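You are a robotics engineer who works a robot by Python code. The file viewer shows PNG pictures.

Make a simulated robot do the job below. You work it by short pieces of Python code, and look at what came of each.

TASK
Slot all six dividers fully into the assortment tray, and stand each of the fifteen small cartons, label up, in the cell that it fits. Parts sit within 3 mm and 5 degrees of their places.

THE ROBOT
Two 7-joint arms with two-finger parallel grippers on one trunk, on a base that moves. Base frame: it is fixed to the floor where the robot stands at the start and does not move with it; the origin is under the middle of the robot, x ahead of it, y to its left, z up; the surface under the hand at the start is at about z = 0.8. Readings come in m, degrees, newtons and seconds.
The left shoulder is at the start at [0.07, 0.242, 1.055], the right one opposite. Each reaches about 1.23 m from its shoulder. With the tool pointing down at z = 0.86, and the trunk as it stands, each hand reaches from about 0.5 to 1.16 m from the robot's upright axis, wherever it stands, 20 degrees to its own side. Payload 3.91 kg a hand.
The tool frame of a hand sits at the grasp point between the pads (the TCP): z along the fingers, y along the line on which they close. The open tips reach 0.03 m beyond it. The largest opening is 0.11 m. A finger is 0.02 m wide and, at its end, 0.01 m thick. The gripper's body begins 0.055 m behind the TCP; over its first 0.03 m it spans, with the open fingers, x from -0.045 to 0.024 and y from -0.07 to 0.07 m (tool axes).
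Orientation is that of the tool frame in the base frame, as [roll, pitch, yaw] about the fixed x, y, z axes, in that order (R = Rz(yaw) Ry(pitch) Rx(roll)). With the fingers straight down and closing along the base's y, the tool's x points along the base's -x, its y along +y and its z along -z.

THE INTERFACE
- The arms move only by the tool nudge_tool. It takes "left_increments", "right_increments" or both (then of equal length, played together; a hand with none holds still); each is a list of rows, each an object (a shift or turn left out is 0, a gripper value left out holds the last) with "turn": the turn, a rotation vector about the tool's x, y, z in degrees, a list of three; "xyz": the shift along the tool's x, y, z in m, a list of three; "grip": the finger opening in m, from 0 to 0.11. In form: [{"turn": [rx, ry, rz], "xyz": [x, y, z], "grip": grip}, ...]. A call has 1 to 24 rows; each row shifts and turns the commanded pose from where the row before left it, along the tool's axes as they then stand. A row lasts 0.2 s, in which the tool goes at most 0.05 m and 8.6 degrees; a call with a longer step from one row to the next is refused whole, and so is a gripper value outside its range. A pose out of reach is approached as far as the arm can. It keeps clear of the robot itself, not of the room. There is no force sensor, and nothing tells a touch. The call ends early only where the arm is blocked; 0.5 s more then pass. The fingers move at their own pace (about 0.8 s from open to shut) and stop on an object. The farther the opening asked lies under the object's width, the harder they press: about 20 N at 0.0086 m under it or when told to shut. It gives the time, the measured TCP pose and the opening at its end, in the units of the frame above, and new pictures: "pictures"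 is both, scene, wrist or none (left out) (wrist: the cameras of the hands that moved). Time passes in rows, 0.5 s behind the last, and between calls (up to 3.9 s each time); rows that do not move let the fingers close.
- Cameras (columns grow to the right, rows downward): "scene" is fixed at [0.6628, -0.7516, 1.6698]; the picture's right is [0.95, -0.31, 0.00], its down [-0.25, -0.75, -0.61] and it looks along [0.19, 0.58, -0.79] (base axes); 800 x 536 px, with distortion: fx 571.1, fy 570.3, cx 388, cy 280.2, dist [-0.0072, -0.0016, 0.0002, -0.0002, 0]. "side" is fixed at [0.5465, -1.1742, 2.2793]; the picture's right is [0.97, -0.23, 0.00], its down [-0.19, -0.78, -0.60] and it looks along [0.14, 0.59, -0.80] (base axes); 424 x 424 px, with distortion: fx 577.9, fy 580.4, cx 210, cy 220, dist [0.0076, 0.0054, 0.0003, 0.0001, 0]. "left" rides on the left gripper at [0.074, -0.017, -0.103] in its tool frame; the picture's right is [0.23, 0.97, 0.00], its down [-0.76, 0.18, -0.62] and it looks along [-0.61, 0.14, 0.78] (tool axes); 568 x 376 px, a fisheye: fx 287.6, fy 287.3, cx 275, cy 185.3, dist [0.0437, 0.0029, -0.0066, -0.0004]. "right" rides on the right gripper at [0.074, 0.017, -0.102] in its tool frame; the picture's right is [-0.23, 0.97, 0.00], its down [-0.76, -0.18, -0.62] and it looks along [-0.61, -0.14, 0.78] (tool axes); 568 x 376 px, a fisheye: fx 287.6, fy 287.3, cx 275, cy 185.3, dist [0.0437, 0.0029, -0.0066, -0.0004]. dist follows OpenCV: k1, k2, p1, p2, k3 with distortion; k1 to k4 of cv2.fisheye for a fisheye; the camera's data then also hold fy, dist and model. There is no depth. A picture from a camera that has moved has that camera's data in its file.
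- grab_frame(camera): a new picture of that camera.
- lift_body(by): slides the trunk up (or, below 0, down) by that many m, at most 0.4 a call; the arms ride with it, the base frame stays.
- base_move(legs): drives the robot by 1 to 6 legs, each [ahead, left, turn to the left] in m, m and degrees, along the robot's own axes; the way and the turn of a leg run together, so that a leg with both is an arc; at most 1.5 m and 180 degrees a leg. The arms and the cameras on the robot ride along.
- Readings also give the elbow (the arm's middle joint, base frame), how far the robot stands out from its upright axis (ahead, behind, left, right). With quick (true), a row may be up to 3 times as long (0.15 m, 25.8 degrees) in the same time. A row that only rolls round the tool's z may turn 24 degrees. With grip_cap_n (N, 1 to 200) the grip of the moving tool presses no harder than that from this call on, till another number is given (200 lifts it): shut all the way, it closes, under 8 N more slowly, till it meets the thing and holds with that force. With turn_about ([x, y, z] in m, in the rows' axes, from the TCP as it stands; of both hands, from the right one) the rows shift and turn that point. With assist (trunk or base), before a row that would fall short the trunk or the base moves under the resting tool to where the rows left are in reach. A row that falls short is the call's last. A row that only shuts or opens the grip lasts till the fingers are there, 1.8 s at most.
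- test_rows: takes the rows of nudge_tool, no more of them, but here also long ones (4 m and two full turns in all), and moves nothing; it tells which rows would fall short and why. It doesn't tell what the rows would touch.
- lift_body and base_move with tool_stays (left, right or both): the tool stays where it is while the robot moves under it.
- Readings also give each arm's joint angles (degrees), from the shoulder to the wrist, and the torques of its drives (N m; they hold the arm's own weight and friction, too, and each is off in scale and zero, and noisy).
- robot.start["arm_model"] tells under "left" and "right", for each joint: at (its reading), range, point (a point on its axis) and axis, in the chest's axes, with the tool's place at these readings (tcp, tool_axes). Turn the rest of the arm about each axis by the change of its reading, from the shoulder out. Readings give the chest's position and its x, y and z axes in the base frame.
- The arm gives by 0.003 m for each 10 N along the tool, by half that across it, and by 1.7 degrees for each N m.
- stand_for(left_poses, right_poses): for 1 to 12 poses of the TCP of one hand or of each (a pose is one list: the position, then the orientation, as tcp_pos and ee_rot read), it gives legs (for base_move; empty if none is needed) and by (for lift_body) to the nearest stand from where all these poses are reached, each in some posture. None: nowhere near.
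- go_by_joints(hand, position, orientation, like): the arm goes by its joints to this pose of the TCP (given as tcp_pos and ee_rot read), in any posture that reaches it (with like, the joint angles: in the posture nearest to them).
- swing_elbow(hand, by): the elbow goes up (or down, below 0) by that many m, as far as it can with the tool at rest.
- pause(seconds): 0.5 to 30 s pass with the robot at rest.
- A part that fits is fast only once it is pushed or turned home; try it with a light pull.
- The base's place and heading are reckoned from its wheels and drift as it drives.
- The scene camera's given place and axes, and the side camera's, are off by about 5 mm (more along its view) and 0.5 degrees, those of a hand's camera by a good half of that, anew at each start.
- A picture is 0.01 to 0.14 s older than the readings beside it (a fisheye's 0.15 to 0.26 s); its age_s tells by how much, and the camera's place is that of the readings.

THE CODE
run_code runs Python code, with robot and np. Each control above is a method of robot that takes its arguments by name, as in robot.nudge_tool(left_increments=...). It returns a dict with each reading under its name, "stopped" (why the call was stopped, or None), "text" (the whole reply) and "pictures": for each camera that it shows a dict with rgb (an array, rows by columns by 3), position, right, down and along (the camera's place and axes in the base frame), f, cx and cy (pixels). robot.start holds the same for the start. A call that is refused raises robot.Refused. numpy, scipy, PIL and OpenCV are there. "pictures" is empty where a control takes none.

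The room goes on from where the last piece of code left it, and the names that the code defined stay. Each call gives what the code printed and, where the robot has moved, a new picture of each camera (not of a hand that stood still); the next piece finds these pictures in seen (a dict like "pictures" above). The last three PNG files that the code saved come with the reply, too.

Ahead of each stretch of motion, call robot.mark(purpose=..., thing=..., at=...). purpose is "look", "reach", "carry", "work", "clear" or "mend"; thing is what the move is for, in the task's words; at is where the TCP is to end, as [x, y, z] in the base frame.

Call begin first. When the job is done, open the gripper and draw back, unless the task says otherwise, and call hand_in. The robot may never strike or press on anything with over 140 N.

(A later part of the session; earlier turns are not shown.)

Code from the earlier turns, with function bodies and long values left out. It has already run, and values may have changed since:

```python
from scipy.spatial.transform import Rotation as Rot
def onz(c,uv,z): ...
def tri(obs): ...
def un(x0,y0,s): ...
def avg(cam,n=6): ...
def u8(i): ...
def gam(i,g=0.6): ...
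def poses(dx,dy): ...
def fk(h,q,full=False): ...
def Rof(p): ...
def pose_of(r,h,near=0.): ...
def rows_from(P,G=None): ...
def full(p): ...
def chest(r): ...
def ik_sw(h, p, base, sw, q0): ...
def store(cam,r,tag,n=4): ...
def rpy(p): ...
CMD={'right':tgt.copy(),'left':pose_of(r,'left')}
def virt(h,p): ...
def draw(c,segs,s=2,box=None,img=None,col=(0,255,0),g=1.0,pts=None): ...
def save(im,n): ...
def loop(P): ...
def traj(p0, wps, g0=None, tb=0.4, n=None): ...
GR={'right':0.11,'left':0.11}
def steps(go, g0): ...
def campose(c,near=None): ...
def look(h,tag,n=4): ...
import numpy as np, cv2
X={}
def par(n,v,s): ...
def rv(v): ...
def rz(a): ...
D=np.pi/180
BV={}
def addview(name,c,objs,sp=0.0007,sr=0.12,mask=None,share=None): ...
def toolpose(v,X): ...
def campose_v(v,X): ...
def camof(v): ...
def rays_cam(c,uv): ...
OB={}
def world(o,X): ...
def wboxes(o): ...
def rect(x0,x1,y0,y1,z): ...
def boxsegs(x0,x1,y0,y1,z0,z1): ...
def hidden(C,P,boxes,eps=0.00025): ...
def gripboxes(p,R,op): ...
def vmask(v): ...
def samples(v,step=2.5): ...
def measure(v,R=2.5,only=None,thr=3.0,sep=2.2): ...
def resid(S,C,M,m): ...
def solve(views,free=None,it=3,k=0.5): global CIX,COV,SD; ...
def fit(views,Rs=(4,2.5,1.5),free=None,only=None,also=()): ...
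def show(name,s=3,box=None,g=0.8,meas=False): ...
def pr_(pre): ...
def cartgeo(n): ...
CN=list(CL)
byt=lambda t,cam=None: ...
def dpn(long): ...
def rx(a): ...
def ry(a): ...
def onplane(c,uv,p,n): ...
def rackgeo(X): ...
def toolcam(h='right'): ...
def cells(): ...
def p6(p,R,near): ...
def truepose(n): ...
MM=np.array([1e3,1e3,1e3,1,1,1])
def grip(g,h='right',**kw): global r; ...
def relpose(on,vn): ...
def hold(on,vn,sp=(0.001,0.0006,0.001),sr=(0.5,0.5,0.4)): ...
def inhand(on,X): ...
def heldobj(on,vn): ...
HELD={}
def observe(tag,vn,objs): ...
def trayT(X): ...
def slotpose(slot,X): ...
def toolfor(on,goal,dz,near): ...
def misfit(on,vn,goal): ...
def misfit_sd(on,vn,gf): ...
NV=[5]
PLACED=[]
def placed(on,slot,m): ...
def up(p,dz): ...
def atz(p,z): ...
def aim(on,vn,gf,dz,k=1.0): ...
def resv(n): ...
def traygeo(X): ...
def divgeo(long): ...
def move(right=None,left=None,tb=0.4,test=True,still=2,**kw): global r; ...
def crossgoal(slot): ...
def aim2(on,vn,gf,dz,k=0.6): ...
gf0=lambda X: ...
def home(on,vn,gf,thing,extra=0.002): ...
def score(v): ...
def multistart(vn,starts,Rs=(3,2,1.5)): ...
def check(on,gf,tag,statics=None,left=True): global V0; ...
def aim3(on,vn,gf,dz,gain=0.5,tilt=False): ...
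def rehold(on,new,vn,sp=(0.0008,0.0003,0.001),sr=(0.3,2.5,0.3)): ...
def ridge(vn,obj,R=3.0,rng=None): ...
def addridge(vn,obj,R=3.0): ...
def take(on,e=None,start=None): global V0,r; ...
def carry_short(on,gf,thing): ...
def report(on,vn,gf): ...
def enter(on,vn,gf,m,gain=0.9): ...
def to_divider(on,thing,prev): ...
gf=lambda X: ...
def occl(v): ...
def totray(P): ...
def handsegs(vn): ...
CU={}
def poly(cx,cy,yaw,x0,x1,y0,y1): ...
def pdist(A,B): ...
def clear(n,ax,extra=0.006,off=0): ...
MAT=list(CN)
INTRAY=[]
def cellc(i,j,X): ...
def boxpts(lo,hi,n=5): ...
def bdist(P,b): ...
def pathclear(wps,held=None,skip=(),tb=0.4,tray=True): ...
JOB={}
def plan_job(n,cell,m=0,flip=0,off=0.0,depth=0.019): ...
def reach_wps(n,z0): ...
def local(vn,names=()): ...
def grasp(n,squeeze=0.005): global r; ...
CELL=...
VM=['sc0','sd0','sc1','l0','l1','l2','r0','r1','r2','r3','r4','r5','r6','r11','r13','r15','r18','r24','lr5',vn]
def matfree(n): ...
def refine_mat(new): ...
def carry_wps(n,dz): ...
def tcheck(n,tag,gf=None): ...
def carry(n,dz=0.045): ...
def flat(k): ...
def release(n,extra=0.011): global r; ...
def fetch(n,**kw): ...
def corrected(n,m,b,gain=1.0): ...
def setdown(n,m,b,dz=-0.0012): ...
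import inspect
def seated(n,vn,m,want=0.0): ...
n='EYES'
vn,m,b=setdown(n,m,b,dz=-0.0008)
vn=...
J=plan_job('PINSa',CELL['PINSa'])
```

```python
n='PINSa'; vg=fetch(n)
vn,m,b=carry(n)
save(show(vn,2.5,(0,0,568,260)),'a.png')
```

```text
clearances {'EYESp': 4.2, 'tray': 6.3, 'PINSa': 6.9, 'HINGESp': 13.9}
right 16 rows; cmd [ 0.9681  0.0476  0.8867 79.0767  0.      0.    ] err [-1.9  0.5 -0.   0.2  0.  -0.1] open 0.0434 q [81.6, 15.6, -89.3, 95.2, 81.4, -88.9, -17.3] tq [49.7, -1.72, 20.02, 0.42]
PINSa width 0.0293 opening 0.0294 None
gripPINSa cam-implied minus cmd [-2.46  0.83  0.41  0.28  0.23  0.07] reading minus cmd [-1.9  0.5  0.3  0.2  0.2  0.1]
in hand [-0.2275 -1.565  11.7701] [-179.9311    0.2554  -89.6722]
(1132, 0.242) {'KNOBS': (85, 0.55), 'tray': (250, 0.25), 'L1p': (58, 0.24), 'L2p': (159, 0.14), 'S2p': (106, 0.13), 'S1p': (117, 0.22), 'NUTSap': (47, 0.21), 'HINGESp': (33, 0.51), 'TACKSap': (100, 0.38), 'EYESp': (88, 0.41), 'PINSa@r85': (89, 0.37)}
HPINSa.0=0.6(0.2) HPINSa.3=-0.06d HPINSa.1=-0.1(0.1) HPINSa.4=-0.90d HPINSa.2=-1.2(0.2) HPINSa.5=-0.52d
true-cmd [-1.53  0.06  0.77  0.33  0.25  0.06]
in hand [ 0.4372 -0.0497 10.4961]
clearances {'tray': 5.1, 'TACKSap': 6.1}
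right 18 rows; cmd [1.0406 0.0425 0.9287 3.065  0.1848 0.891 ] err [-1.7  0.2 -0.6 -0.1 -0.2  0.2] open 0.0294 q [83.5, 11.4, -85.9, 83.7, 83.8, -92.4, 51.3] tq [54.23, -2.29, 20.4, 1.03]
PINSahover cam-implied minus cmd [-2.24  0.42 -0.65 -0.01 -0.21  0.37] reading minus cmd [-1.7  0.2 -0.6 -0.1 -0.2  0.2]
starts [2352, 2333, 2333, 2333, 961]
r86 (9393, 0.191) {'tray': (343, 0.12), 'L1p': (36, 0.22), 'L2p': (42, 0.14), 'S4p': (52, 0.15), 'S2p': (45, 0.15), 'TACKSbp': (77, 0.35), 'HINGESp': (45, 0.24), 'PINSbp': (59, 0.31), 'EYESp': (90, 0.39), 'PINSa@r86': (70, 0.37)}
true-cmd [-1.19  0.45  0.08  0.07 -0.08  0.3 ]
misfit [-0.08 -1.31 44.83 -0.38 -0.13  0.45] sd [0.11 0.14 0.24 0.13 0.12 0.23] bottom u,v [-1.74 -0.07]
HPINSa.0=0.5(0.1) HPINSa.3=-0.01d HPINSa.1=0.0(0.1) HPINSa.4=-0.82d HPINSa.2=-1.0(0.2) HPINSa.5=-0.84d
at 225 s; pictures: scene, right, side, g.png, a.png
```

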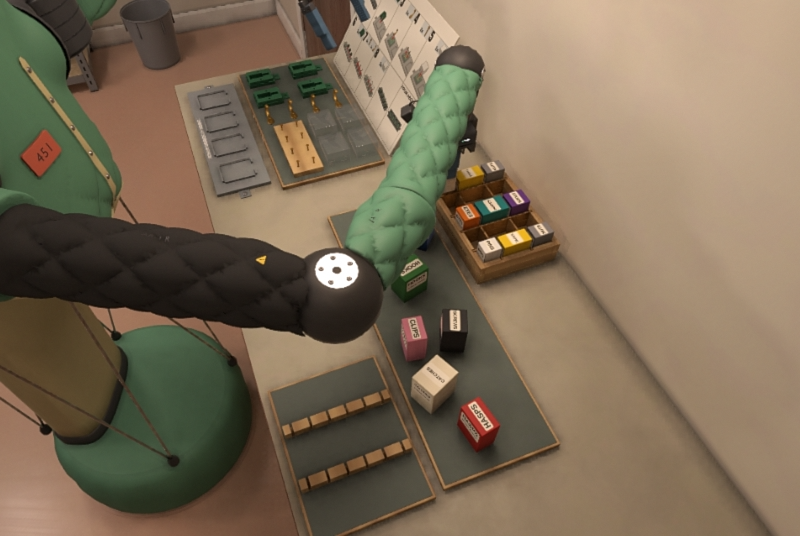

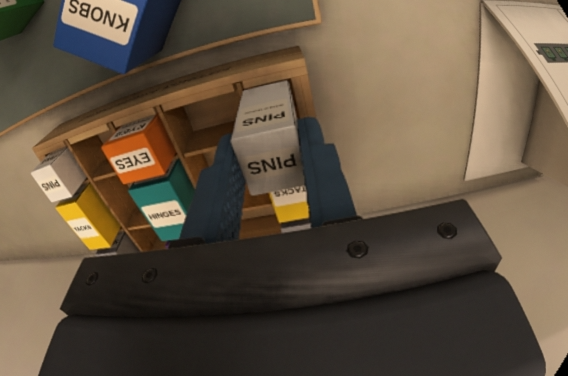

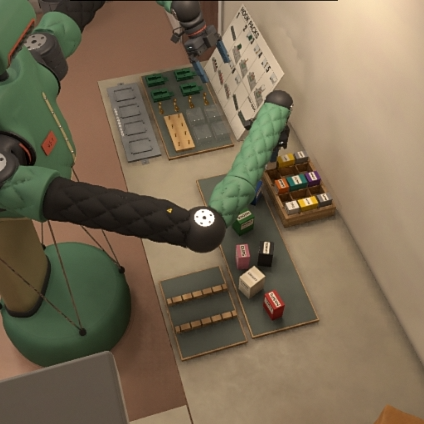

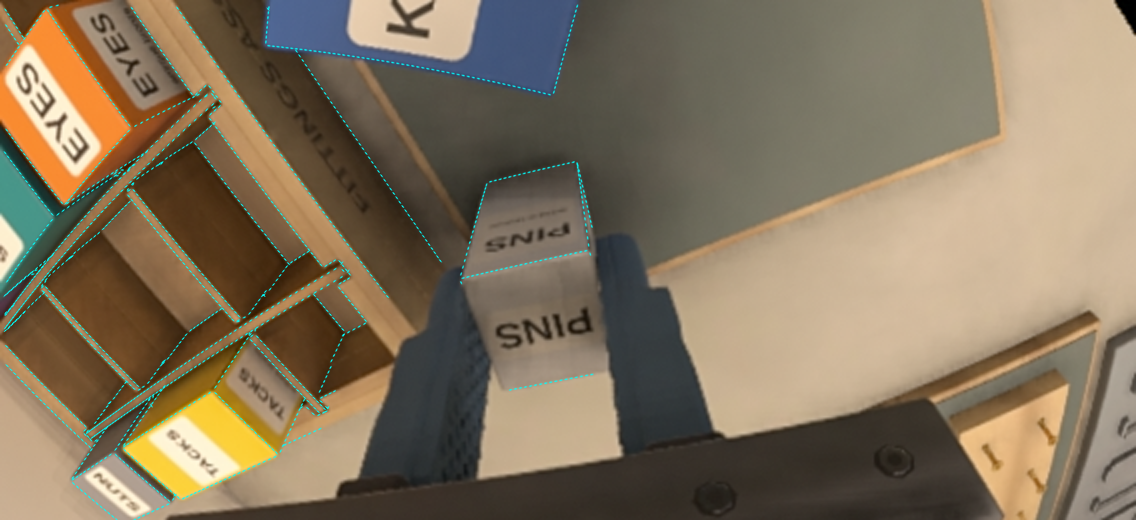

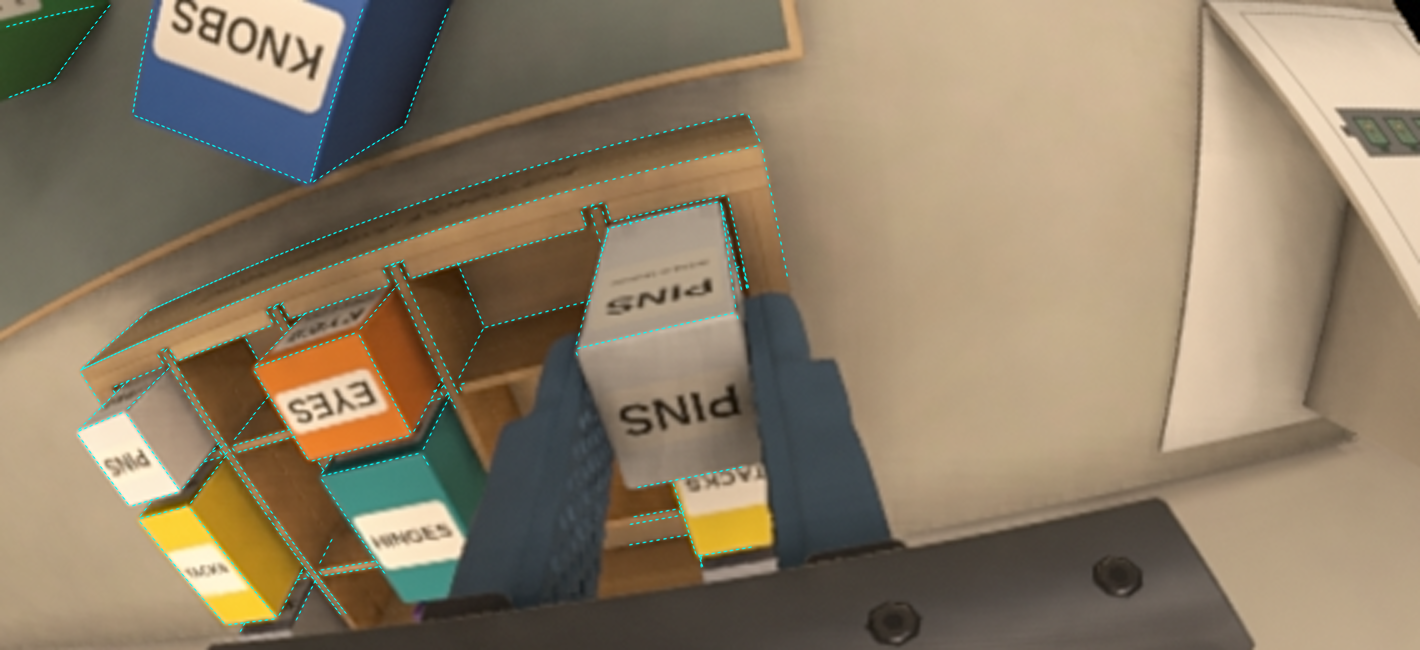

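```python
b[0]+=0.3; m[5]=0
vn,m,b=setdown(n,m,b,dz=-0.0006)
if seated(n,vn,m): vn=release(n)
save(show(vn,2.5,(0,0,568,260)),'a.png')
```

```text
right 7 rows; cmd [1.0418 0.0425 0.8832 3.065  0.1848 0.891 ] err [-2.4  2.1  2.1  0.  -0.2  0. ] open 0.0294 q [81.3, 11.2, -87.6, 82.8, 81.8, -89.8, 50.8] tq [49.17, -1.66, 17.19, 0.81]
PINSadown cam-implied minus cmd [-1.89  0.25  1.46  0.01 -0.2   0.06] reading minus cmd [-2.4  2.1  2.1  0.  -0.2  0. ]
starts [2141, 2141, 2138, 1423, 1008]
r87 (8901, 0.195) {'tray': (385, 0.12), 'L2p': (29, 0.14), 'S4p': (33, 0.23), 'S2p': (53, 0.15), 'TACKSbp': (51, 0.34), 'HINGESp': (41, 0.18), 'TACKSap': (30, 1.52), 'PINSbp': (72, 0.37), 'EYESp': (100, 0.44), 'PINSa@r87': (57, 0.41)}
true-cmd [-1.37  0.94  2.43  0.03 -0.12  0.37]
misfit [-0.56 -0.21  1.72 -0.1  -0.26  0.49] sd [0.08 0.12 0.2  0.15 0.11 0.2 ] bottom u,v [-0.32  0.27]
HPINSa.0=0.5(0.1) HPINSa.3=0.08d HPINSa.1=0.0(0.1) HPINSa.4=-1.17d HPINSa.2=-1.0(0.2) HPINSa.5=-0.92d
seated True
PINSareleased cam-implied minus cmd [-3.14  0.99  0.13  0.09 -0.12  0.15] reading minus cmd [-1.3  0.8 -0.5  0.  -0.1  0.1]
starts [2244, 2239, 2235, 2191, 1423]
r88 (7374, 0.192) {'tray': (390, 0.12), 'S4p': (28, 0.23), 'S2p': (44, 0.19), 'TACKSbp': (54, 0.26), 'HINGESp': (28, 0.15), 'TACKSap': (45, 0.75), 'PINSbp': (70, 0.37), 'EYESp': (101, 0.41), 'PINSap': (104, 0.49)}
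true-cmd [-0.99  0.88 -1.69  0.06 -0.06  0.33]
PINSap.0=0.1(0.1) PINSap.1=-0.5(0.1) PINSap.2=0.5(0.2) PINSap.3=0.15d PINSap.4=0.04d PINSap.5=0.70d
at 228 s; pictures: scene, right, side, a.png
```

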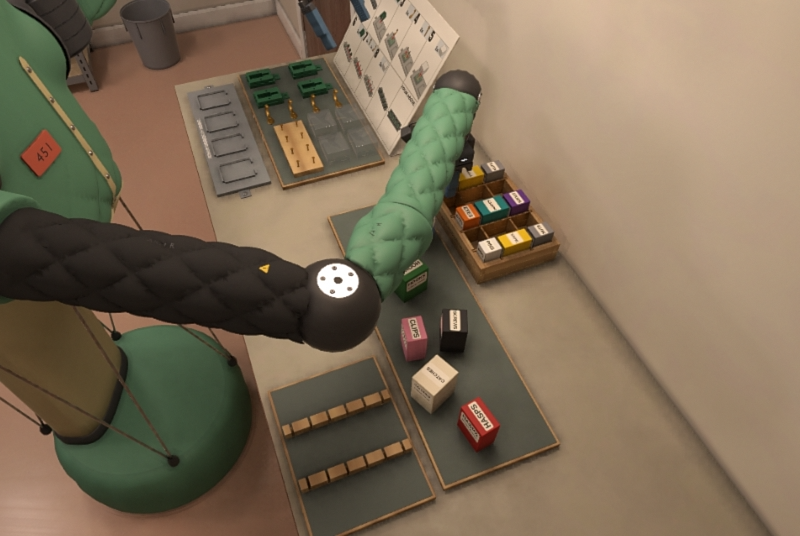

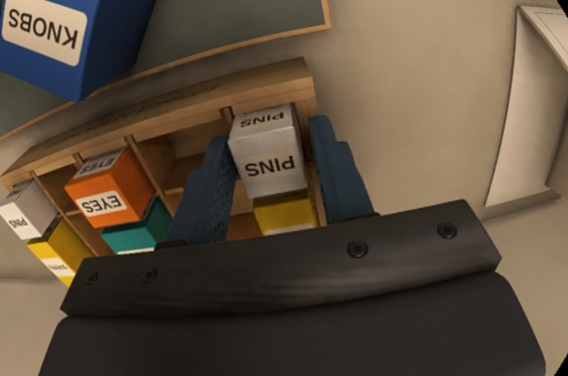

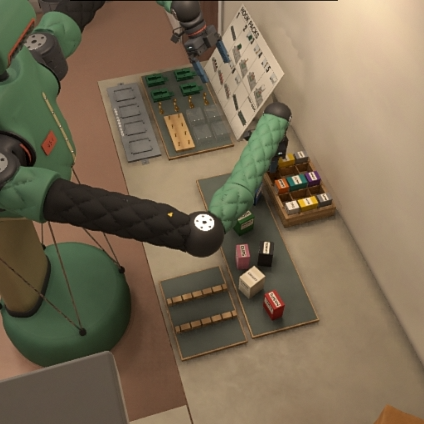

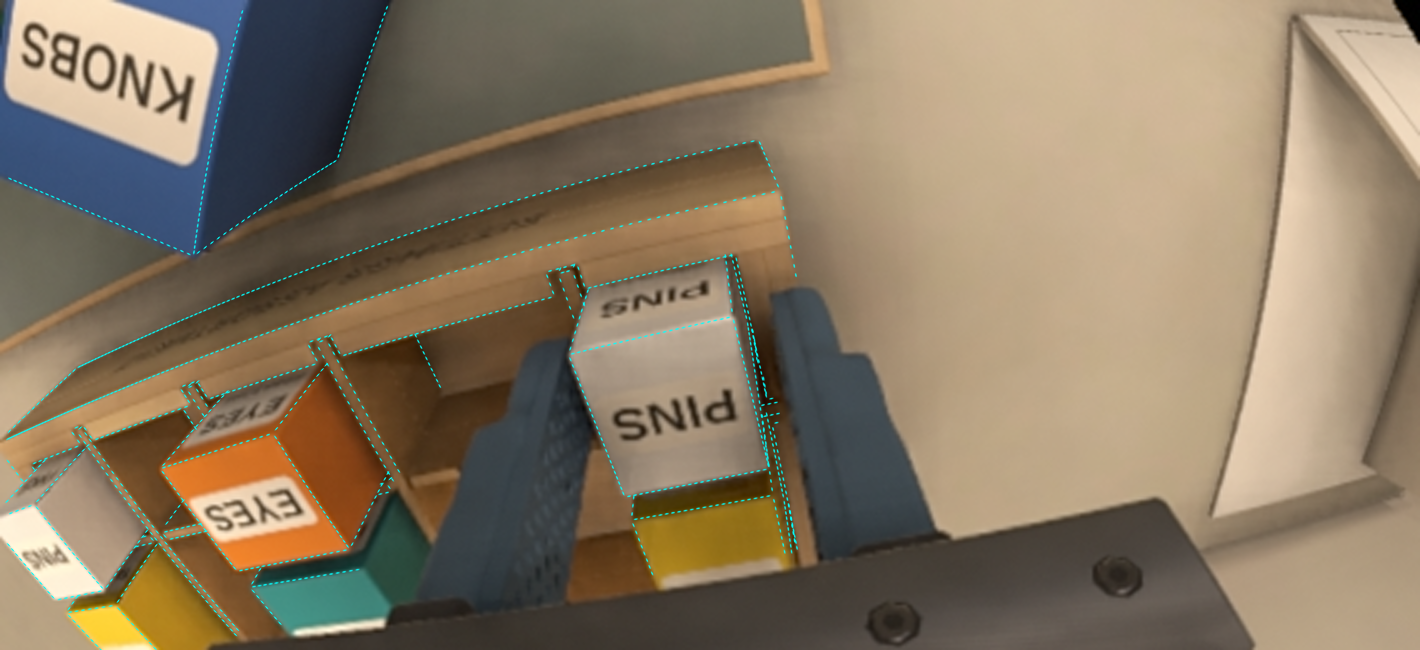

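```python
print([ (j.get('range')) for j in robot.start['arm_model']['right']['joints']] if 'joints' in robot.start['arm_model']['right'] else robot.start['arm_model']['right'].keys())
for nn,mm in (('KNOBS',1),('KNOBS',-1),('CATCHES',1),('CATCHES',-1)):
    J=plan_job(nn,CELL[nn],m=mm); wp=reach_wps(nn,0.921); 
    P=traj(CMD['right'],wp,GR['right'],0.4)[0]; idx=np.unique(np.round(np.linspace(0,len(P)-1,min(len(P)-1,24)+1)).astype(int))
    t=robot.test_rows(right_increments=rows_from(P[idx]))['text']
    print(nn,mm,J['pick'],J['w'],{k:float(v) for k,v in pathclear(wp).items()},t[:160])
print(CU['KNOBS'],CU['CATCHES'])
```

```text
dict_keys(['at', 'range', 'point', 'axis', 'slides', 'tcp', 'tool_axes'])
KNOBS 1 [ 0.9493 -0.0386  0.8867 52.0318  0.      0.    ] 0.0575 {'PINSap': 4.4, 'tray': 4.9, 'KNOBS': 7.0, 'TACKSap': 12.5} every row is in reach
KNOBS -1 [   0.9493   -0.0386    0.8867 -127.9682    0.        0.    ] 0.0575 {'PINSap': 4.3, 'tray': 4.9, 'KNOBS': 7.0, 'TACKSap': 12.5} every row is in reach
CATCHES 1 [  0.8586  -0.3696   0.8867 117.0142   0.       0.    ] 0.0575 {'PINSap': 4.1, 'tray': 4.9, 'CATCHES': 7.0, 'TACKSap': 12.5} every row is in reach
CATCHES -1 [  0.8586  -0.3696   0.8867 -62.9858   0.       0.    ] 0.0575 {'PINSap': 4.0, 'tray': 4.9, 'CATCHES': 7.0, 'TACKSap': 12.5} every row is in reach
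{'yaw': np.float64(-37.96824065372856), 'su': 0.0575, 'sv': 0.0532, 'sw': False} {'yaw': np.float64(27.01424443753669), 'su': 0.0575, 'sv': 0.0451, 'sw': False}
at 228 s; pictures: scene, side
```

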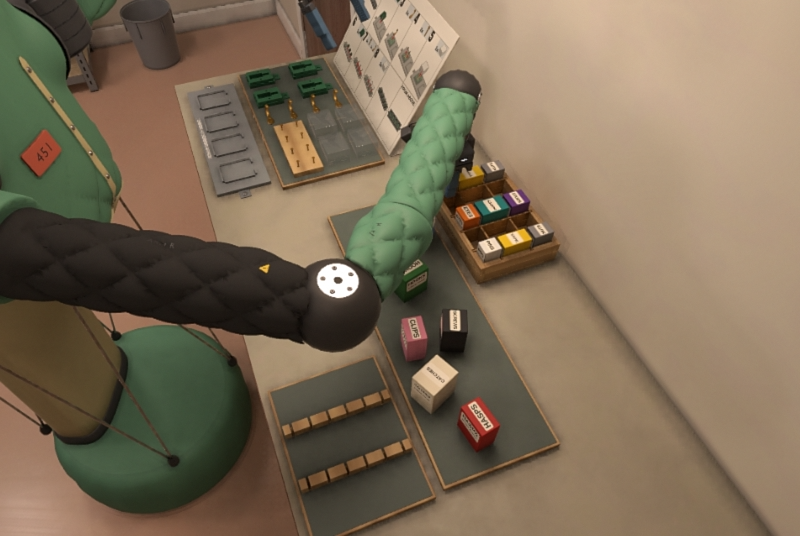

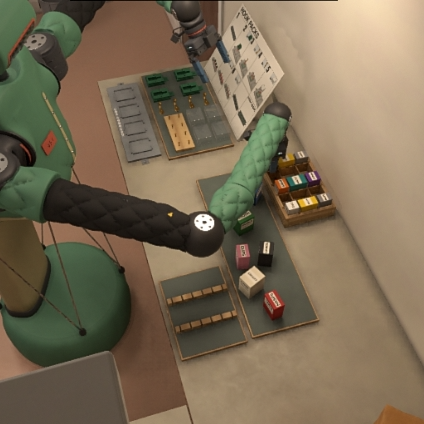

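```python
print(robot.start['arm_model']['right']['range'])
print({k:(round(float(CU[k]['yaw']),1),CU[k]['su'],CU[k]['sv'],CELL[k]) for k in MAT})
```

```text
[[-66.0, 170.0], [-23.0, 147.0], [-147.0, 147.0], [2.0, 144.0], [-164.0, 164.0], [-115.0, 115.0], [-172.0, 172.0]]
{'KNOBS': (-38.0, 0.0575, 0.0532, (1, 3)), 'HOOKS': (108.8, 0.0416, 0.0532, (2, 3)), 'SCREWS': (-21.3, 0.0416, 0.0451, (2, 1)), 'CLIPS': (-6.5, 0.0334, 0.0451, (0, 1)), 'CATCHES': (27.0, 0.0575, 0.0451, (1, 1)), 'HASPS': (12.4, 0.0334, 0.0532, (0, 3))}
at 228 s; pictures: none, as the robot has not moved
```

```python
PRI=np.array([-0.0007,0.0007])
def corrected(n,m,b,gain=1.0):
    vn=JOB[n]['views'][-1]; cur=(truepose(vn)-BV[vn]['c']['cmd'])[:2]; exp=0.55*cur+0.45*PRI
    a=CMD['right'].copy(); a[:3]-=gain*(trayT(X)[1]@(b*1e-3)); a[:2]+=cur-exp; a[3]-=0.8*m[5] if abs(m[5])>0.35 else 0
    return a
n='KNOBS'; vg=fetch(n,m=1)
vn,m,b=carry(n)
save(show(vn,2.5,(0,0,568,260)),'a.png')
```

```text
clearances {'PINSap': 4.4, 'tray': 4.9, 'KNOBS': 7.0, 'TACKSap': 12.5}
right 13 rows; cmd [ 0.9493 -0.0386  0.8867 52.0318  0.      0.    ] err [-2.1 -0.3  0.5  0.1  0.1  0.1] open 0.0711 q [81.9, 24.2, -89.4, 100.2, 82.0, -88.4, 6.3] tq [49.96, -0.97, 20.25, 0.8]
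KNOBS width 0.0575 opening 0.0575 None
gripKNOBS cam-implied minus cmd [-2.17  1.23 -0.5   0.01  0.15  0.17] reading minus cmd [-1.3  1.2 -0.1  0.1  0.2  0.2]
Traceback (most recent call last):
  File "code103", line 6, in <module>
    n='KNOBS'; vg=fetch(n,m=1)
                  ~~~~~^^^^^^^
  File "code78", line 21, in fetch
    vg=grasp(n); VM.append(vg); refine_mat([vg]); print('in hand',inhand(n,X)[0]*1e3)
  File "code73", line 14, in grasp
    v=addview(vn,c,MAT+['tray']+PLACED+INTRAY,sp=0.001,sr=0.15)
IndexError: only integers, slices (`:`), ellipsis (`...`), numpy.newaxis (`None`) and integer or boolean arrays are valid indices
at 232 s; pictures: scene, right, side
```

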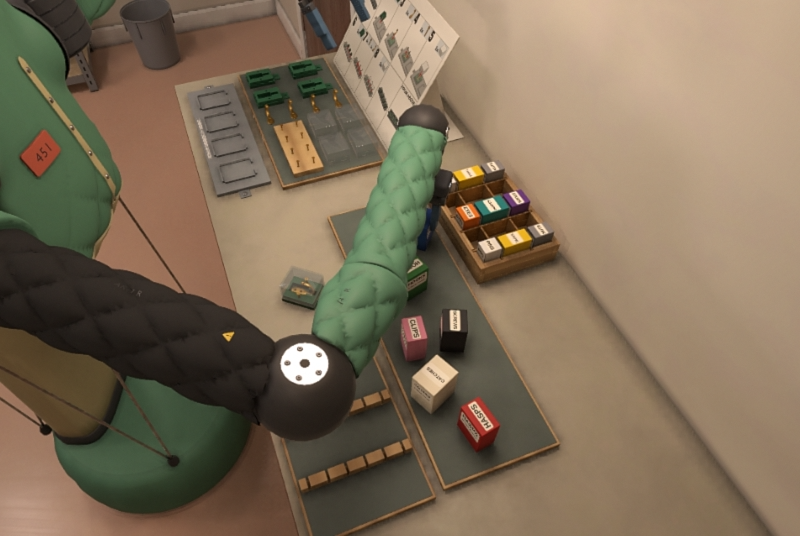

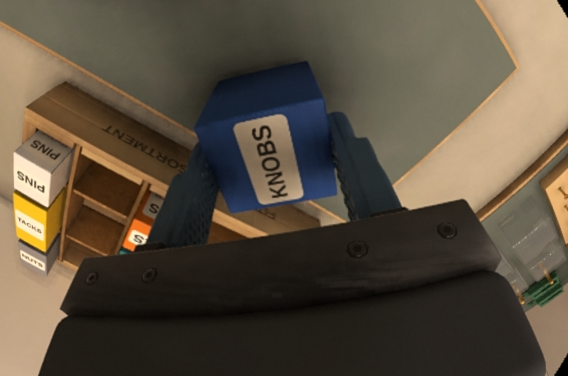

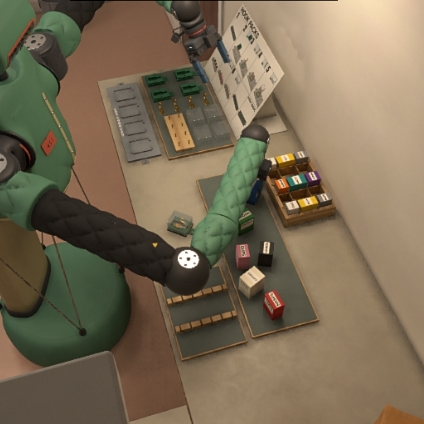

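```python
import dis, types, gc
def names(co):
    s=set(co.co_names)
    for k in co.co_consts:
        if isinstance(k,types.CodeType): s|=names(k)
    return s
FN={k:v for k,v in globals().items() if isinstance(v,types.FunctionType) and v.__code__.co_filename.startswith('code')}
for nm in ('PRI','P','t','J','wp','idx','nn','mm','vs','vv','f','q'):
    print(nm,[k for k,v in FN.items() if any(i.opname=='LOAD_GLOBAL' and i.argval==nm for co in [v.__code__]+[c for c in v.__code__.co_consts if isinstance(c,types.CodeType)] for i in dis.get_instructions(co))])
dis.dis(par)
print(len(X),[ (len(o),list(o.items())[:2]) for o in gc.get_objects() if isinstance(o,dict) and 'T.hf' in o][:10])
```

```text
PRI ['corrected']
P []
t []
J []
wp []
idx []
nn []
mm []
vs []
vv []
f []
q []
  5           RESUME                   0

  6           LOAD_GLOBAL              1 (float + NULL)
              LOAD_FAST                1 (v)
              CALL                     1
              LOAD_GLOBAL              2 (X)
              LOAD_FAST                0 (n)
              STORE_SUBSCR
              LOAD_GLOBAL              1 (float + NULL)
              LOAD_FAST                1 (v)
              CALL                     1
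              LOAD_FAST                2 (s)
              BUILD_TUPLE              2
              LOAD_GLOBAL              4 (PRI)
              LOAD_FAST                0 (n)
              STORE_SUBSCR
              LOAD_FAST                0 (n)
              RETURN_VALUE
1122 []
at 232 s; pictures: none, as the robot has not moved
```

```python
import os,re,collections
FN={k:v for k,v in globals().items() if isinstance(v,types.FunctionType)}
print(collections.Counter(v.__code__.co_filename for v in FN.values()))
def gl(co):
    s={i.argval for i in dis.get_instructions(co) if i.opname=='LOAD_GLOBAL'}
    for k in co.co_consts:
        if isinstance(k,types.CodeType): s|=gl(k)
    return s
for nm in ('PRI','P','t','J','wp','idx','nn','mm','vs','vv','f','q','names','FN'):
    print(nm,[k for k,v in FN.items() if nm in gl(v.__code__)])
print(os.getcwd(),[x for x in os.listdir('.') if not x.endswith('.png')])
grp=collections.defaultdict(list)
for k in X: grp[k.split('.')[0]].append(k.split('.',1)[1] if '.' in k else '')
print({k:''.join(v) if len(v)==6 else v for k,v in grp.items() if not re.fullmatch(r'r\d+',k)})
print(grp['r88'],grp['r60'])
```

```text
PRI ['par', 'solve', 'corrected']
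P []
t []
J []
wp []
idx []
nn []
mm []
vs []
vv []
f []
q []
names ['names']
FN []
/workdir/runs/start0 ['now.json', '.link', '.new', '.mark', '.shown', 'printed.txt', 'ba.py', 'pics']
{'m_right0': [''], 'm_right3': [''], 'm_right1': [''], 'm_right4': [''], 'm_right2': [''], 'm_right5': [''], 'm_left0': [''], 'm_left3': [''], 'm_left1': [''], 'm_left4': [''], 'm_left2': [''], 'm_left5': [''], 'm_scene0': [''], 'm_scene3': [''], 'm_scene1': [''], 'm_scene4': [''], 'm_scene2': [''], 'm_scene5': [''], 'm_side0': [''], 'm_side3': [''], 'm_side1': [''], 'm_side4': [''], 'm_side2': [''], 'm_side5': [''], 'T': ['x', 'y', 'z', 'yaw', 'a', 'b', 't', 'hf', 'ho', 'u1', 'u2', 'v1', 'v2', 'v3', 'v4', 'sw', 'sd', 'sv', 'sm', 'cd'], 'C': ['z', 'h'], 'STUDS': ['x', 'y', 'yaw', 'w', 'd'], 'PINSa': ['x', 'y', 'yaw', 'w', 'd'], 'TACKSa': ['x', 'y', 'yaw', 'w', 'd'], 'KNOBS': ['x', 'y', 'yaw', 'w', 'd'], 'NUTSa': ['x', 'y', 'yaw', 'w', 'd'], 'PINSb': ['x', 'y', 'yaw', 'w', 'd'], 'HOOKS': ['x', 'y', 'yaw', 'w', 'd'], 'NUTSb': ['x', 'y', 'yaw', 'w', 'd'], 'TACKSb': ['x', 'y', 'yaw', 'w', 'd'], 'SCREWS': ['x', 'y', 'yaw', 'w', 'd'], 'CLIPS': ['x', 'y', 'yaw', 'w', 'd'], 'CATCHES': ['x', 'y', 'yaw', 'w', 'd'], 'HINGES': ['x', 'y', 'yaw', 'w', 'd'], 'HASPS': ['x', 'y', 'yaw', 'w', 'd'], 'EYES': ['x', 'y', 'yaw', 'w', 'd'], 'l0': '012345', 'l1': '012345', 'l2': '012345', 'D': ['th', 'H', 'tab', 'Ll', 'Lb', 'Sl', 'Sb', 'nw', 'nd', 'z', 'nm'], 'L2': ['x', 'y', 'yaw', 'lean'], 'L1': ['x', 'y', 'yaw', 'lean'], 'S4': ['x', 'y', 'yaw', 'lean'], 'S3': ['x', 'y', 'yaw', 'lean'], 'S2': ['x', 'y', 'yaw', 'lean'], 'S1': ['x', 'y', 'yaw', 'lean'], 'K': ['x', 'y', 'z', 'yaw', 'l', 'l2', 'a', 'b', 'h'], 'HL1': '031425', 'lr5': '012345', 'lr6': '012345', 'lr7': '012345', 'lr8': '012345', 'lr9': '012345', 'lr10':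 '012345', 'L1p': '012345', 'HL2': '031425', 'lr13': '012345', 'lr14': '012345', 'lr15': '012345', 'lr16': '012345', 'lr17': '012345', 'L2p': '012345', 'HS4': '031425', 'lr20': '012345', 'lr21': '012345', 'lr22': '012345', 'lr23': '012345', 'S4p': '012345', 'HS3': '031425', 'lr26': '012345', 'lr27': '012345', 'lr28': '012345', 'lr29': '012345', 'HS3b': '031425', 'lr30': '012345', 'lr31': '012345', 'lr32': '012345', 'lr33': '012345', 'S3p': '012345', 'HS2': '031425', 'lr36': '012345', 'lr37': '012345', 'lr38': '012345', 'lr39': '012345', 'S2p': '012345', 'HS1': '031425', 'lr42': '012345', 'lr43': '012345', 'lr44': '012345', 'lr45': '012345', 'HS1b': '012345', 'lr46': '012345', 'lr47': '012345', 'lr48': '012345', 'lr49': '012345', 'S1p': '012345', 'W': ['u', 'yaw'], 'HNUTSb': '031425', 'NUTSbp': '012345', 'HSTUDS': '031425', 'STUDSp': '012345', 'HNUTSa': '031425', 'NUTSap': '012345', 'HTACKSb': '031425', 'TACKSbp': '012345', 'HHINGES': '031425', 'HINGESp': '012345', 'HTACKSa': '031425', 'TACKSap': '012345', 'HPINSb': '031425', 'PINSbp': '012345', 'HEYES': '031425', 'EYESp': '012345', 'HPINSa': '031425', 'PINSap': '012345'}
['0', '1', '2', '3', '4', '5'] ['0', '1', '2', '3', '4', '5']
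at 232 s; pictures: none, as the robot has not moved
```

```python
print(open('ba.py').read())
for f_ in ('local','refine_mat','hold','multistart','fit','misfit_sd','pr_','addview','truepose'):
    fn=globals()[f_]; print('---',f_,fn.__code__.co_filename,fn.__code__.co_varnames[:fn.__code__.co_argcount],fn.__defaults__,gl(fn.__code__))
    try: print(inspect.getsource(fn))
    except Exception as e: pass
```

```text
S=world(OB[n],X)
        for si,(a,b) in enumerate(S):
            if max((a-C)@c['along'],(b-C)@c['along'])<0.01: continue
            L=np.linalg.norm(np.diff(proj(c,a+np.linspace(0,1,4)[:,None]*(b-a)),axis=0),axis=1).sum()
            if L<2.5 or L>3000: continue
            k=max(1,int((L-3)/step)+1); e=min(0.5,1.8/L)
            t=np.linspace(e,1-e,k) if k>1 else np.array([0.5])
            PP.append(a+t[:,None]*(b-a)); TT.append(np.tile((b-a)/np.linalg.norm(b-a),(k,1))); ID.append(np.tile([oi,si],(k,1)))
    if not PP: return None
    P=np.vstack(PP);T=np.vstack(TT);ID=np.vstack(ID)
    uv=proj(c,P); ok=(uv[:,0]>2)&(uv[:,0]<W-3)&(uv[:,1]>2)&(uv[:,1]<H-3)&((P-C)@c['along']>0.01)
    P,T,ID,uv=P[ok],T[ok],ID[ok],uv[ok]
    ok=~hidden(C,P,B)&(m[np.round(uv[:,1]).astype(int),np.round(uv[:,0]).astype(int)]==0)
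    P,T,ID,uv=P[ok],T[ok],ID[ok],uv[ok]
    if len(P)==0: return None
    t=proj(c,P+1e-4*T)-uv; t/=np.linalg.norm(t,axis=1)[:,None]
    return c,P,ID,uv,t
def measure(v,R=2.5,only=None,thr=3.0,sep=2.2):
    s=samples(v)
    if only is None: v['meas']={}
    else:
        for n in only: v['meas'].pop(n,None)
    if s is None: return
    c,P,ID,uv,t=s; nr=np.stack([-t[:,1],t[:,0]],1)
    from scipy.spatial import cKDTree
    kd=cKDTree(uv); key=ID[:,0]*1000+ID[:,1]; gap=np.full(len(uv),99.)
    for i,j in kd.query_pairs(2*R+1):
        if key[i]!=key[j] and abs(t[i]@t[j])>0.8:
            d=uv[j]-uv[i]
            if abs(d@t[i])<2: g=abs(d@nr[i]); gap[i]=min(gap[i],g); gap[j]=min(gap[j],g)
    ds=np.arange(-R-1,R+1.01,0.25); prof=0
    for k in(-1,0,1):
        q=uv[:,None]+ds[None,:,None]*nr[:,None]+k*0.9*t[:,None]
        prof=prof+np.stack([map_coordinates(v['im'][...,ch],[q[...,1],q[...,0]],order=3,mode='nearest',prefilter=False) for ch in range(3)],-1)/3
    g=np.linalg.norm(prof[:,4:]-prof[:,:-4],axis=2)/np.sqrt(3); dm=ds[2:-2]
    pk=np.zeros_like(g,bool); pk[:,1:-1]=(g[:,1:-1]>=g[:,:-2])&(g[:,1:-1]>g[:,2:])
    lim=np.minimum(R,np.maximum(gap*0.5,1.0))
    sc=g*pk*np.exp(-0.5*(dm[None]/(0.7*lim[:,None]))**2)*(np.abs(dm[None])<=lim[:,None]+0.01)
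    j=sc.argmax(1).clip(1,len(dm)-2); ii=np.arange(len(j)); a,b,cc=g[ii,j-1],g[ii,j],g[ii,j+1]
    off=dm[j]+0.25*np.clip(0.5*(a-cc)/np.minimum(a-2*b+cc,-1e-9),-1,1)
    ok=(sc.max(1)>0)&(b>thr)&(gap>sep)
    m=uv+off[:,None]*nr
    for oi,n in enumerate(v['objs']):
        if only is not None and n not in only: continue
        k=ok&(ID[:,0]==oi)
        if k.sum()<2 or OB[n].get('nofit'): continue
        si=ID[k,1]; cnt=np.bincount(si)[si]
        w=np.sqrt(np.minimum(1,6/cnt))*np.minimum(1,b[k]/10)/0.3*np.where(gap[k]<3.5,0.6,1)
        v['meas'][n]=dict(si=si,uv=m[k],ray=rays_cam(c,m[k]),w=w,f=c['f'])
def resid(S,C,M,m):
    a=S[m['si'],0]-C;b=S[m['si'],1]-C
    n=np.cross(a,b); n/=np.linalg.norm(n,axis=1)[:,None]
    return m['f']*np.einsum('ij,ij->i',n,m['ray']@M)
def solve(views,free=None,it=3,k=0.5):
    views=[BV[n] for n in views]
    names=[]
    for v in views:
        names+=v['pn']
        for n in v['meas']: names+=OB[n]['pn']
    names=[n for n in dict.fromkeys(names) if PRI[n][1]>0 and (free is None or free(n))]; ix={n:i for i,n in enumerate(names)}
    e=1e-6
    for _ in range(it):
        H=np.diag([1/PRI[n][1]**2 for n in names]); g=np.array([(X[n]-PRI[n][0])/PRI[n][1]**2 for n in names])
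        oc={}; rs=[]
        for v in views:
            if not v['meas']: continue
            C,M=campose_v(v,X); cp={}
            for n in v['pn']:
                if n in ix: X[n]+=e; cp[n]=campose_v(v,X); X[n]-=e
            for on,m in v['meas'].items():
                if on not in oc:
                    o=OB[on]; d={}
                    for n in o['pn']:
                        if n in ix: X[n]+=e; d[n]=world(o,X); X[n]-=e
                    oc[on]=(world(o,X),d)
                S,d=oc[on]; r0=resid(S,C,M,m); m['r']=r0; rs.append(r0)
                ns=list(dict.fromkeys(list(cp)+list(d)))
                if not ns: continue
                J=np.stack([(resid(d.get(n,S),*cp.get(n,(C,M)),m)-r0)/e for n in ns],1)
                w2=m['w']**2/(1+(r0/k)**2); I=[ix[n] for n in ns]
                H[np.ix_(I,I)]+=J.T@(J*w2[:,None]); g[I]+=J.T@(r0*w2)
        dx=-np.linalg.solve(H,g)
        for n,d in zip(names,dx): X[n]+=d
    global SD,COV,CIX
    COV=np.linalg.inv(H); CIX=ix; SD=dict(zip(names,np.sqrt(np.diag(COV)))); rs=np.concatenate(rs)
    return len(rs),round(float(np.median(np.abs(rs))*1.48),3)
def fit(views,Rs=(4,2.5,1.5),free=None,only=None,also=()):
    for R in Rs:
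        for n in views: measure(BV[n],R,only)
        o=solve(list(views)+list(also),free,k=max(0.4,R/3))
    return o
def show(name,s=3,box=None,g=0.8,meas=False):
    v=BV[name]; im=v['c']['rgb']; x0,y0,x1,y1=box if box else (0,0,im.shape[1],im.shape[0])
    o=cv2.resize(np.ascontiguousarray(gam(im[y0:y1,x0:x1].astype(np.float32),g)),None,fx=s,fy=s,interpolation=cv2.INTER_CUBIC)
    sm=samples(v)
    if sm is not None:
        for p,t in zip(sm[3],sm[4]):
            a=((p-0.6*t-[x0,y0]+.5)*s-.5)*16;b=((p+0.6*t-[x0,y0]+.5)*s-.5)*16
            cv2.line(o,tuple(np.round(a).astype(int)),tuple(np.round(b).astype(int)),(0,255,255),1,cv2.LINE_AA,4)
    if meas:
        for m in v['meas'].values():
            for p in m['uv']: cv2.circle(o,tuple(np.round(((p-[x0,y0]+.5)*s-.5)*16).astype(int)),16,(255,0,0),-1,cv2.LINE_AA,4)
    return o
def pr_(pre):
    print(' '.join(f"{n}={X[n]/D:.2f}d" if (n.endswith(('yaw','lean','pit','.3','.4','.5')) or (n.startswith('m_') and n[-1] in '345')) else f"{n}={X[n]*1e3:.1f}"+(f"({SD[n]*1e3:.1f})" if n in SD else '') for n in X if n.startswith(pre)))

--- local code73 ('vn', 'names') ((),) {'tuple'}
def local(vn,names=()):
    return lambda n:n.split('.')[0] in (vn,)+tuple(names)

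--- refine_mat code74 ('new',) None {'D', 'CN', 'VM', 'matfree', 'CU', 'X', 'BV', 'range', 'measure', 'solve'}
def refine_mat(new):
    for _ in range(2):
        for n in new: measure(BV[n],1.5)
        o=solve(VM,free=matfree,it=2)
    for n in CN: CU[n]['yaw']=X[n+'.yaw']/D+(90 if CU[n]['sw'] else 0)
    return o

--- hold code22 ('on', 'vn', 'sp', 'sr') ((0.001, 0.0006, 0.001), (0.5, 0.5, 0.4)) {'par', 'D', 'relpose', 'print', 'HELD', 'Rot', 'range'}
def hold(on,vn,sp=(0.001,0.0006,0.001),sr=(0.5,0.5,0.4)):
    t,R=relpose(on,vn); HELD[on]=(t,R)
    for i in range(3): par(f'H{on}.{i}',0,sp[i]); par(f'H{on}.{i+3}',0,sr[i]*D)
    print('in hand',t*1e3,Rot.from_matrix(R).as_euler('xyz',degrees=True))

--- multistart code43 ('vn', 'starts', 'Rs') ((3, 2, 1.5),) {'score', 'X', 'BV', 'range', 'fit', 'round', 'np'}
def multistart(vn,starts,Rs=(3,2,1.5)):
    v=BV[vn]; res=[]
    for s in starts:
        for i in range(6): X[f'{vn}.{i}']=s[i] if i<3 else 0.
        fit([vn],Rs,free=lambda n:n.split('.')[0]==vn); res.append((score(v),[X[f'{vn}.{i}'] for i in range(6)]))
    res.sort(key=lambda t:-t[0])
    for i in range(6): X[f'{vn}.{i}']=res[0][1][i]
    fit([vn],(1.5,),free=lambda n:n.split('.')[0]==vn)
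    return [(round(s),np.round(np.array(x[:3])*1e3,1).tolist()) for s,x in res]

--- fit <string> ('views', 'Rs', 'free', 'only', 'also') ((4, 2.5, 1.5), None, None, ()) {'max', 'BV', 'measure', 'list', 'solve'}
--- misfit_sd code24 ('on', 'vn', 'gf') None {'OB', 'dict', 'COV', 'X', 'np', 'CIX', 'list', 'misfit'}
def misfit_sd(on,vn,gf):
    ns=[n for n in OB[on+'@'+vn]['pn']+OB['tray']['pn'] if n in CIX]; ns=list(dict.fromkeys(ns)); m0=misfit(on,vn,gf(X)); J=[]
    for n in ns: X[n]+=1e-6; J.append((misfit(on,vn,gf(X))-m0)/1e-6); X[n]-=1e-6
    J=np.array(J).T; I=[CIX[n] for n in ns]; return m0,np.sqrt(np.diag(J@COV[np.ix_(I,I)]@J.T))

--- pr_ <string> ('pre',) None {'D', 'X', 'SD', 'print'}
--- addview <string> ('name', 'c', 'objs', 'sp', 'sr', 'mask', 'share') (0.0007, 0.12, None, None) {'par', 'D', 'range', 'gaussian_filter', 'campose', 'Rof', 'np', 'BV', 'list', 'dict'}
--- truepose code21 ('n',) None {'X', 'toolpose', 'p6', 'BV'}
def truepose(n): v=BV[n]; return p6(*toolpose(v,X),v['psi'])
at 232 s; pictures: none, as the robot has not moved
```

```python
OFFS=np.array([-0.0007,0.0007])
def corrected(n,m,b,gain=1.0):
    vn=JOB[n]['views'][-1]; cur=(truepose(vn)-BV[vn]['c']['cmd'])[:2]; exp=0.55*cur+0.45*OFFS
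    a=CMD['right'].copy(); a[:3]-=gain*(trayT(X)[1]@(b*1e-3)); a[:2]+=cur-exp; a[3]-=0.8*m[5] if abs(m[5])>0.35 else 0
    return a
PRI={}
for k_,v_ in X.items():
    h_,_,s_=k_.partition('.')
    if re.fullmatch(r'(r|l|lr)\d+',h_): PRI[k_]=(0.,0.001 if int(s_)<3 else 0.15*D)
    elif h_ in CN: PRI[k_]=(v_,{'x':0.004,'y':0.004,'yaw':3*D,'w':0.,'d':0.}[s_])
    elif h_.endswith('p') and h_[:-1] in CN: PRI[k_]=(0.,[.001,.001,.0005,0.2*D,0.2*D,1.5*D][int(s_)])
    elif h_.endswith('p'): PRI[k_]=(0.,[.001,.001,.001,1*D,1*D,1*D][int(s_)])
    elif h_.startswith('H') and s_.isdigit(): PRI[k_]=(0.,[.0012,.0004,.0008,0.4*D,1.0*D,0.5*D][int(s_)])
    else: PRI[k_]=(v_,0.)
print([k for k in X if matfree(k) and PRI[k][1]==0][:40], NV, 'r%d'%NV[0] in BV, MAT)
def measure_grip(n):
    J=JOB[n]; NV[0]+=1; vn='r%d'%NV[0]; c=look('right','grip'+n,3)
    v=addview(vn,c,MAT+['tray']+PLACED+INTRAY,sp=0.001,sr=0.15)
    OB[n+'_o']=dict(OB[n],nofit=True); v['objs'].append(n+'_o')
    multistart(vn,[(0,0,0)],Rs=(4,2.5,1.5))
    hold(n,vn,sp=(0.0012,0.0004,0.0008),sr=(0.4,1.0,0.5))
    t,R=HELD[n]; t=t.copy(); t[1]=0; e=Rot.from_matrix(R).as_euler('xyz',degrees=True); e[0]=180; e[2]=np.round(e[2]/90)*90; HELD[n]=(t,Rot.from_euler('xyz',e,degrees=True).as_matrix())
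    v['objs'][-1]=heldobj(n,vn)
    print(fit([vn],(4,2.5,1.5),free=local(vn,['H'+n])),resv(vn)); pr_('H'+n); J['views']=[vn]
    print('true-cmd',np.round((truepose(vn)-CMD['right'])*MM,2))
    return vn
X0=dict(X)
vg=measure_grip('KNOBS'); VM.append(vg); print(refine_mat([vg])); print('in hand',inhand(n,X)[0]*1e3)
print({k:round((X[k]-X0[k])*1e3,2) for k in X0 if abs(X[k]-X0[k])>0.0003})
save(show(vg,2,(0,0,568,260)),'g.png')
```

```text
[] [89] False ['HOOKS', 'SCREWS', 'CLIPS', 'CATCHES', 'HASPS']
gripKNOBS cam-implied minus cmd [-2.17  1.23 -0.5   0.01  0.15  0.17] reading minus cmd [-1.3  1.2 -0.1  0.1  0.2  0.2]
in hand [ 0.4033 -1.5123 10.7461] [-179.785     0.198   -89.8787]
(764, 0.228) {'tray': (233, 0.16), 'L2p': (51, 0.19), 'S4p': (80, 0.17), 'NUTSbp': (39, 0.75), 'TACKSbp': (68, 0.26), 'PINSbp': (81, 0.27), 'KNOBS@r90': (184, 0.42)}
HKNOBS.0=-0.1(0.1) HKNOBS.3=0.24d HKNOBS.1=0.0(0.1) HKNOBS.4=-0.33d HKNOBS.2=-0.3(0.1) HKNOBS.5=0.04d
true-cmd [-0.89  1.26 -0.25  0.12  0.2   0.21]
(30171, 0.218)
in hand [ 0.2704  0.0352 10.4457]
{'l0.4': np.float64(0.67), 'r0.4': np.float64(0.36), 'r24.3': np.float64(0.44), 'r81.3': np.float64(-0.46), 'r81.4': np.float64(-0.6), 'r81.5': np.float64(0.47), 'r85.4': np.float64(-0.87), 'r85.5': np.float64(-0.57), 'HPINSa.3': np.float64(-2.5), 'HPINSa.4': np.float64(4.45), 'HPINSa.5': np.float64(7.71)}
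at 232 s; pictures: g.png
```

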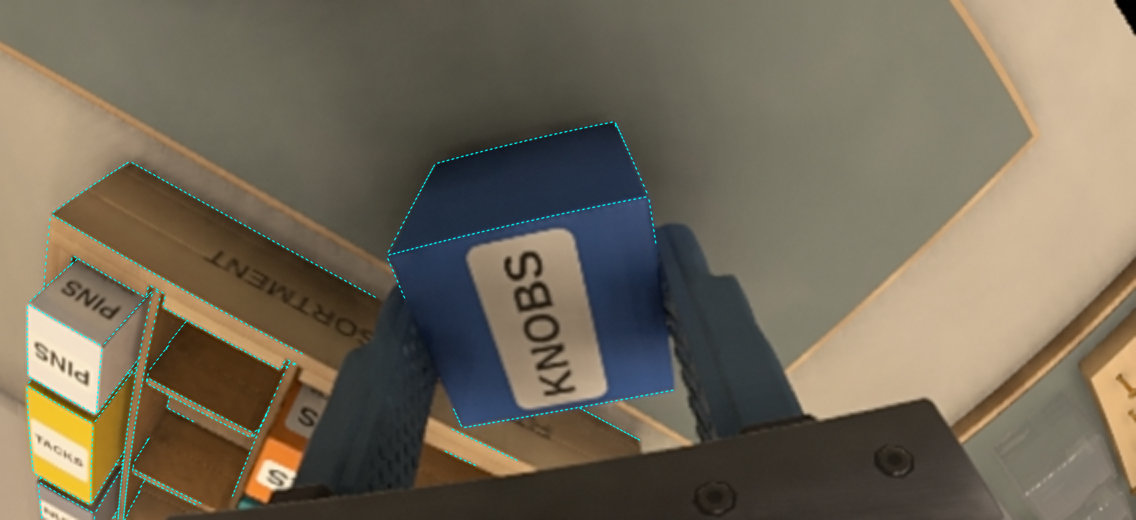

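```python
vn,m,b=carry(n)
save(show(vn,2.5,(0,0,568,260)),'a.png')
```

```text
clearances {'tray': 5.1, 'HINGESp': 6.2, 'TACKSap': 6.6, 'EYESp': 7.8, 'PINSap': 9.1, 'STUDSp': 9.7, 'NUTSap': 9.9}
right 14 rows; cmd [ 1.0947 -0.0018  0.9286 93.5674  0.4387  0.3292] err [-2.7  1.8 -0.4 -0.1  0.3  0.3] open 0.0575 q [85.1, 10.9, -88.0, 75.3, 84.8, -90.3, -46.7] tq [56.47, -1.61, 20.39, -0.15]
KNOBShover cam-implied minus cmd [-2.9   2.55 -0.56 -0.09  0.25  0.18] reading minus cmd [-2.7  1.8 -0.4 -0.1  0.3  0.3]
starts [1098, 1084, 1081, 915, 467]
r91 (7405, 0.198) {'tray': (209, 0.24), 'STUDSp': (72, 0.1), 'HINGESp': (67, 0.23), 'EYESp': (54, 0.41), 'KNOBS@r91': (132, 0.18)}
true-cmd [-2.48  1.41 -0.17 -0.01  0.26  0.17]
misfit [-2.62  1.45 44.56 -0.52  0.27 -0.17] sd [0.1  0.14 0.14 0.13 0.13 0.11] bottom u,v [-2.93  0.86]
HKNOBS.0=-0.5(0.1) HKNOBS.3=0.23d HKNOBS.1=-0.0(0.0) HKNOBS.4=0.01d HKNOBS.2=-0.0(0.1) HKNOBS.5=0.20d
at 235 s; pictures: scene, right, side, a.png
```

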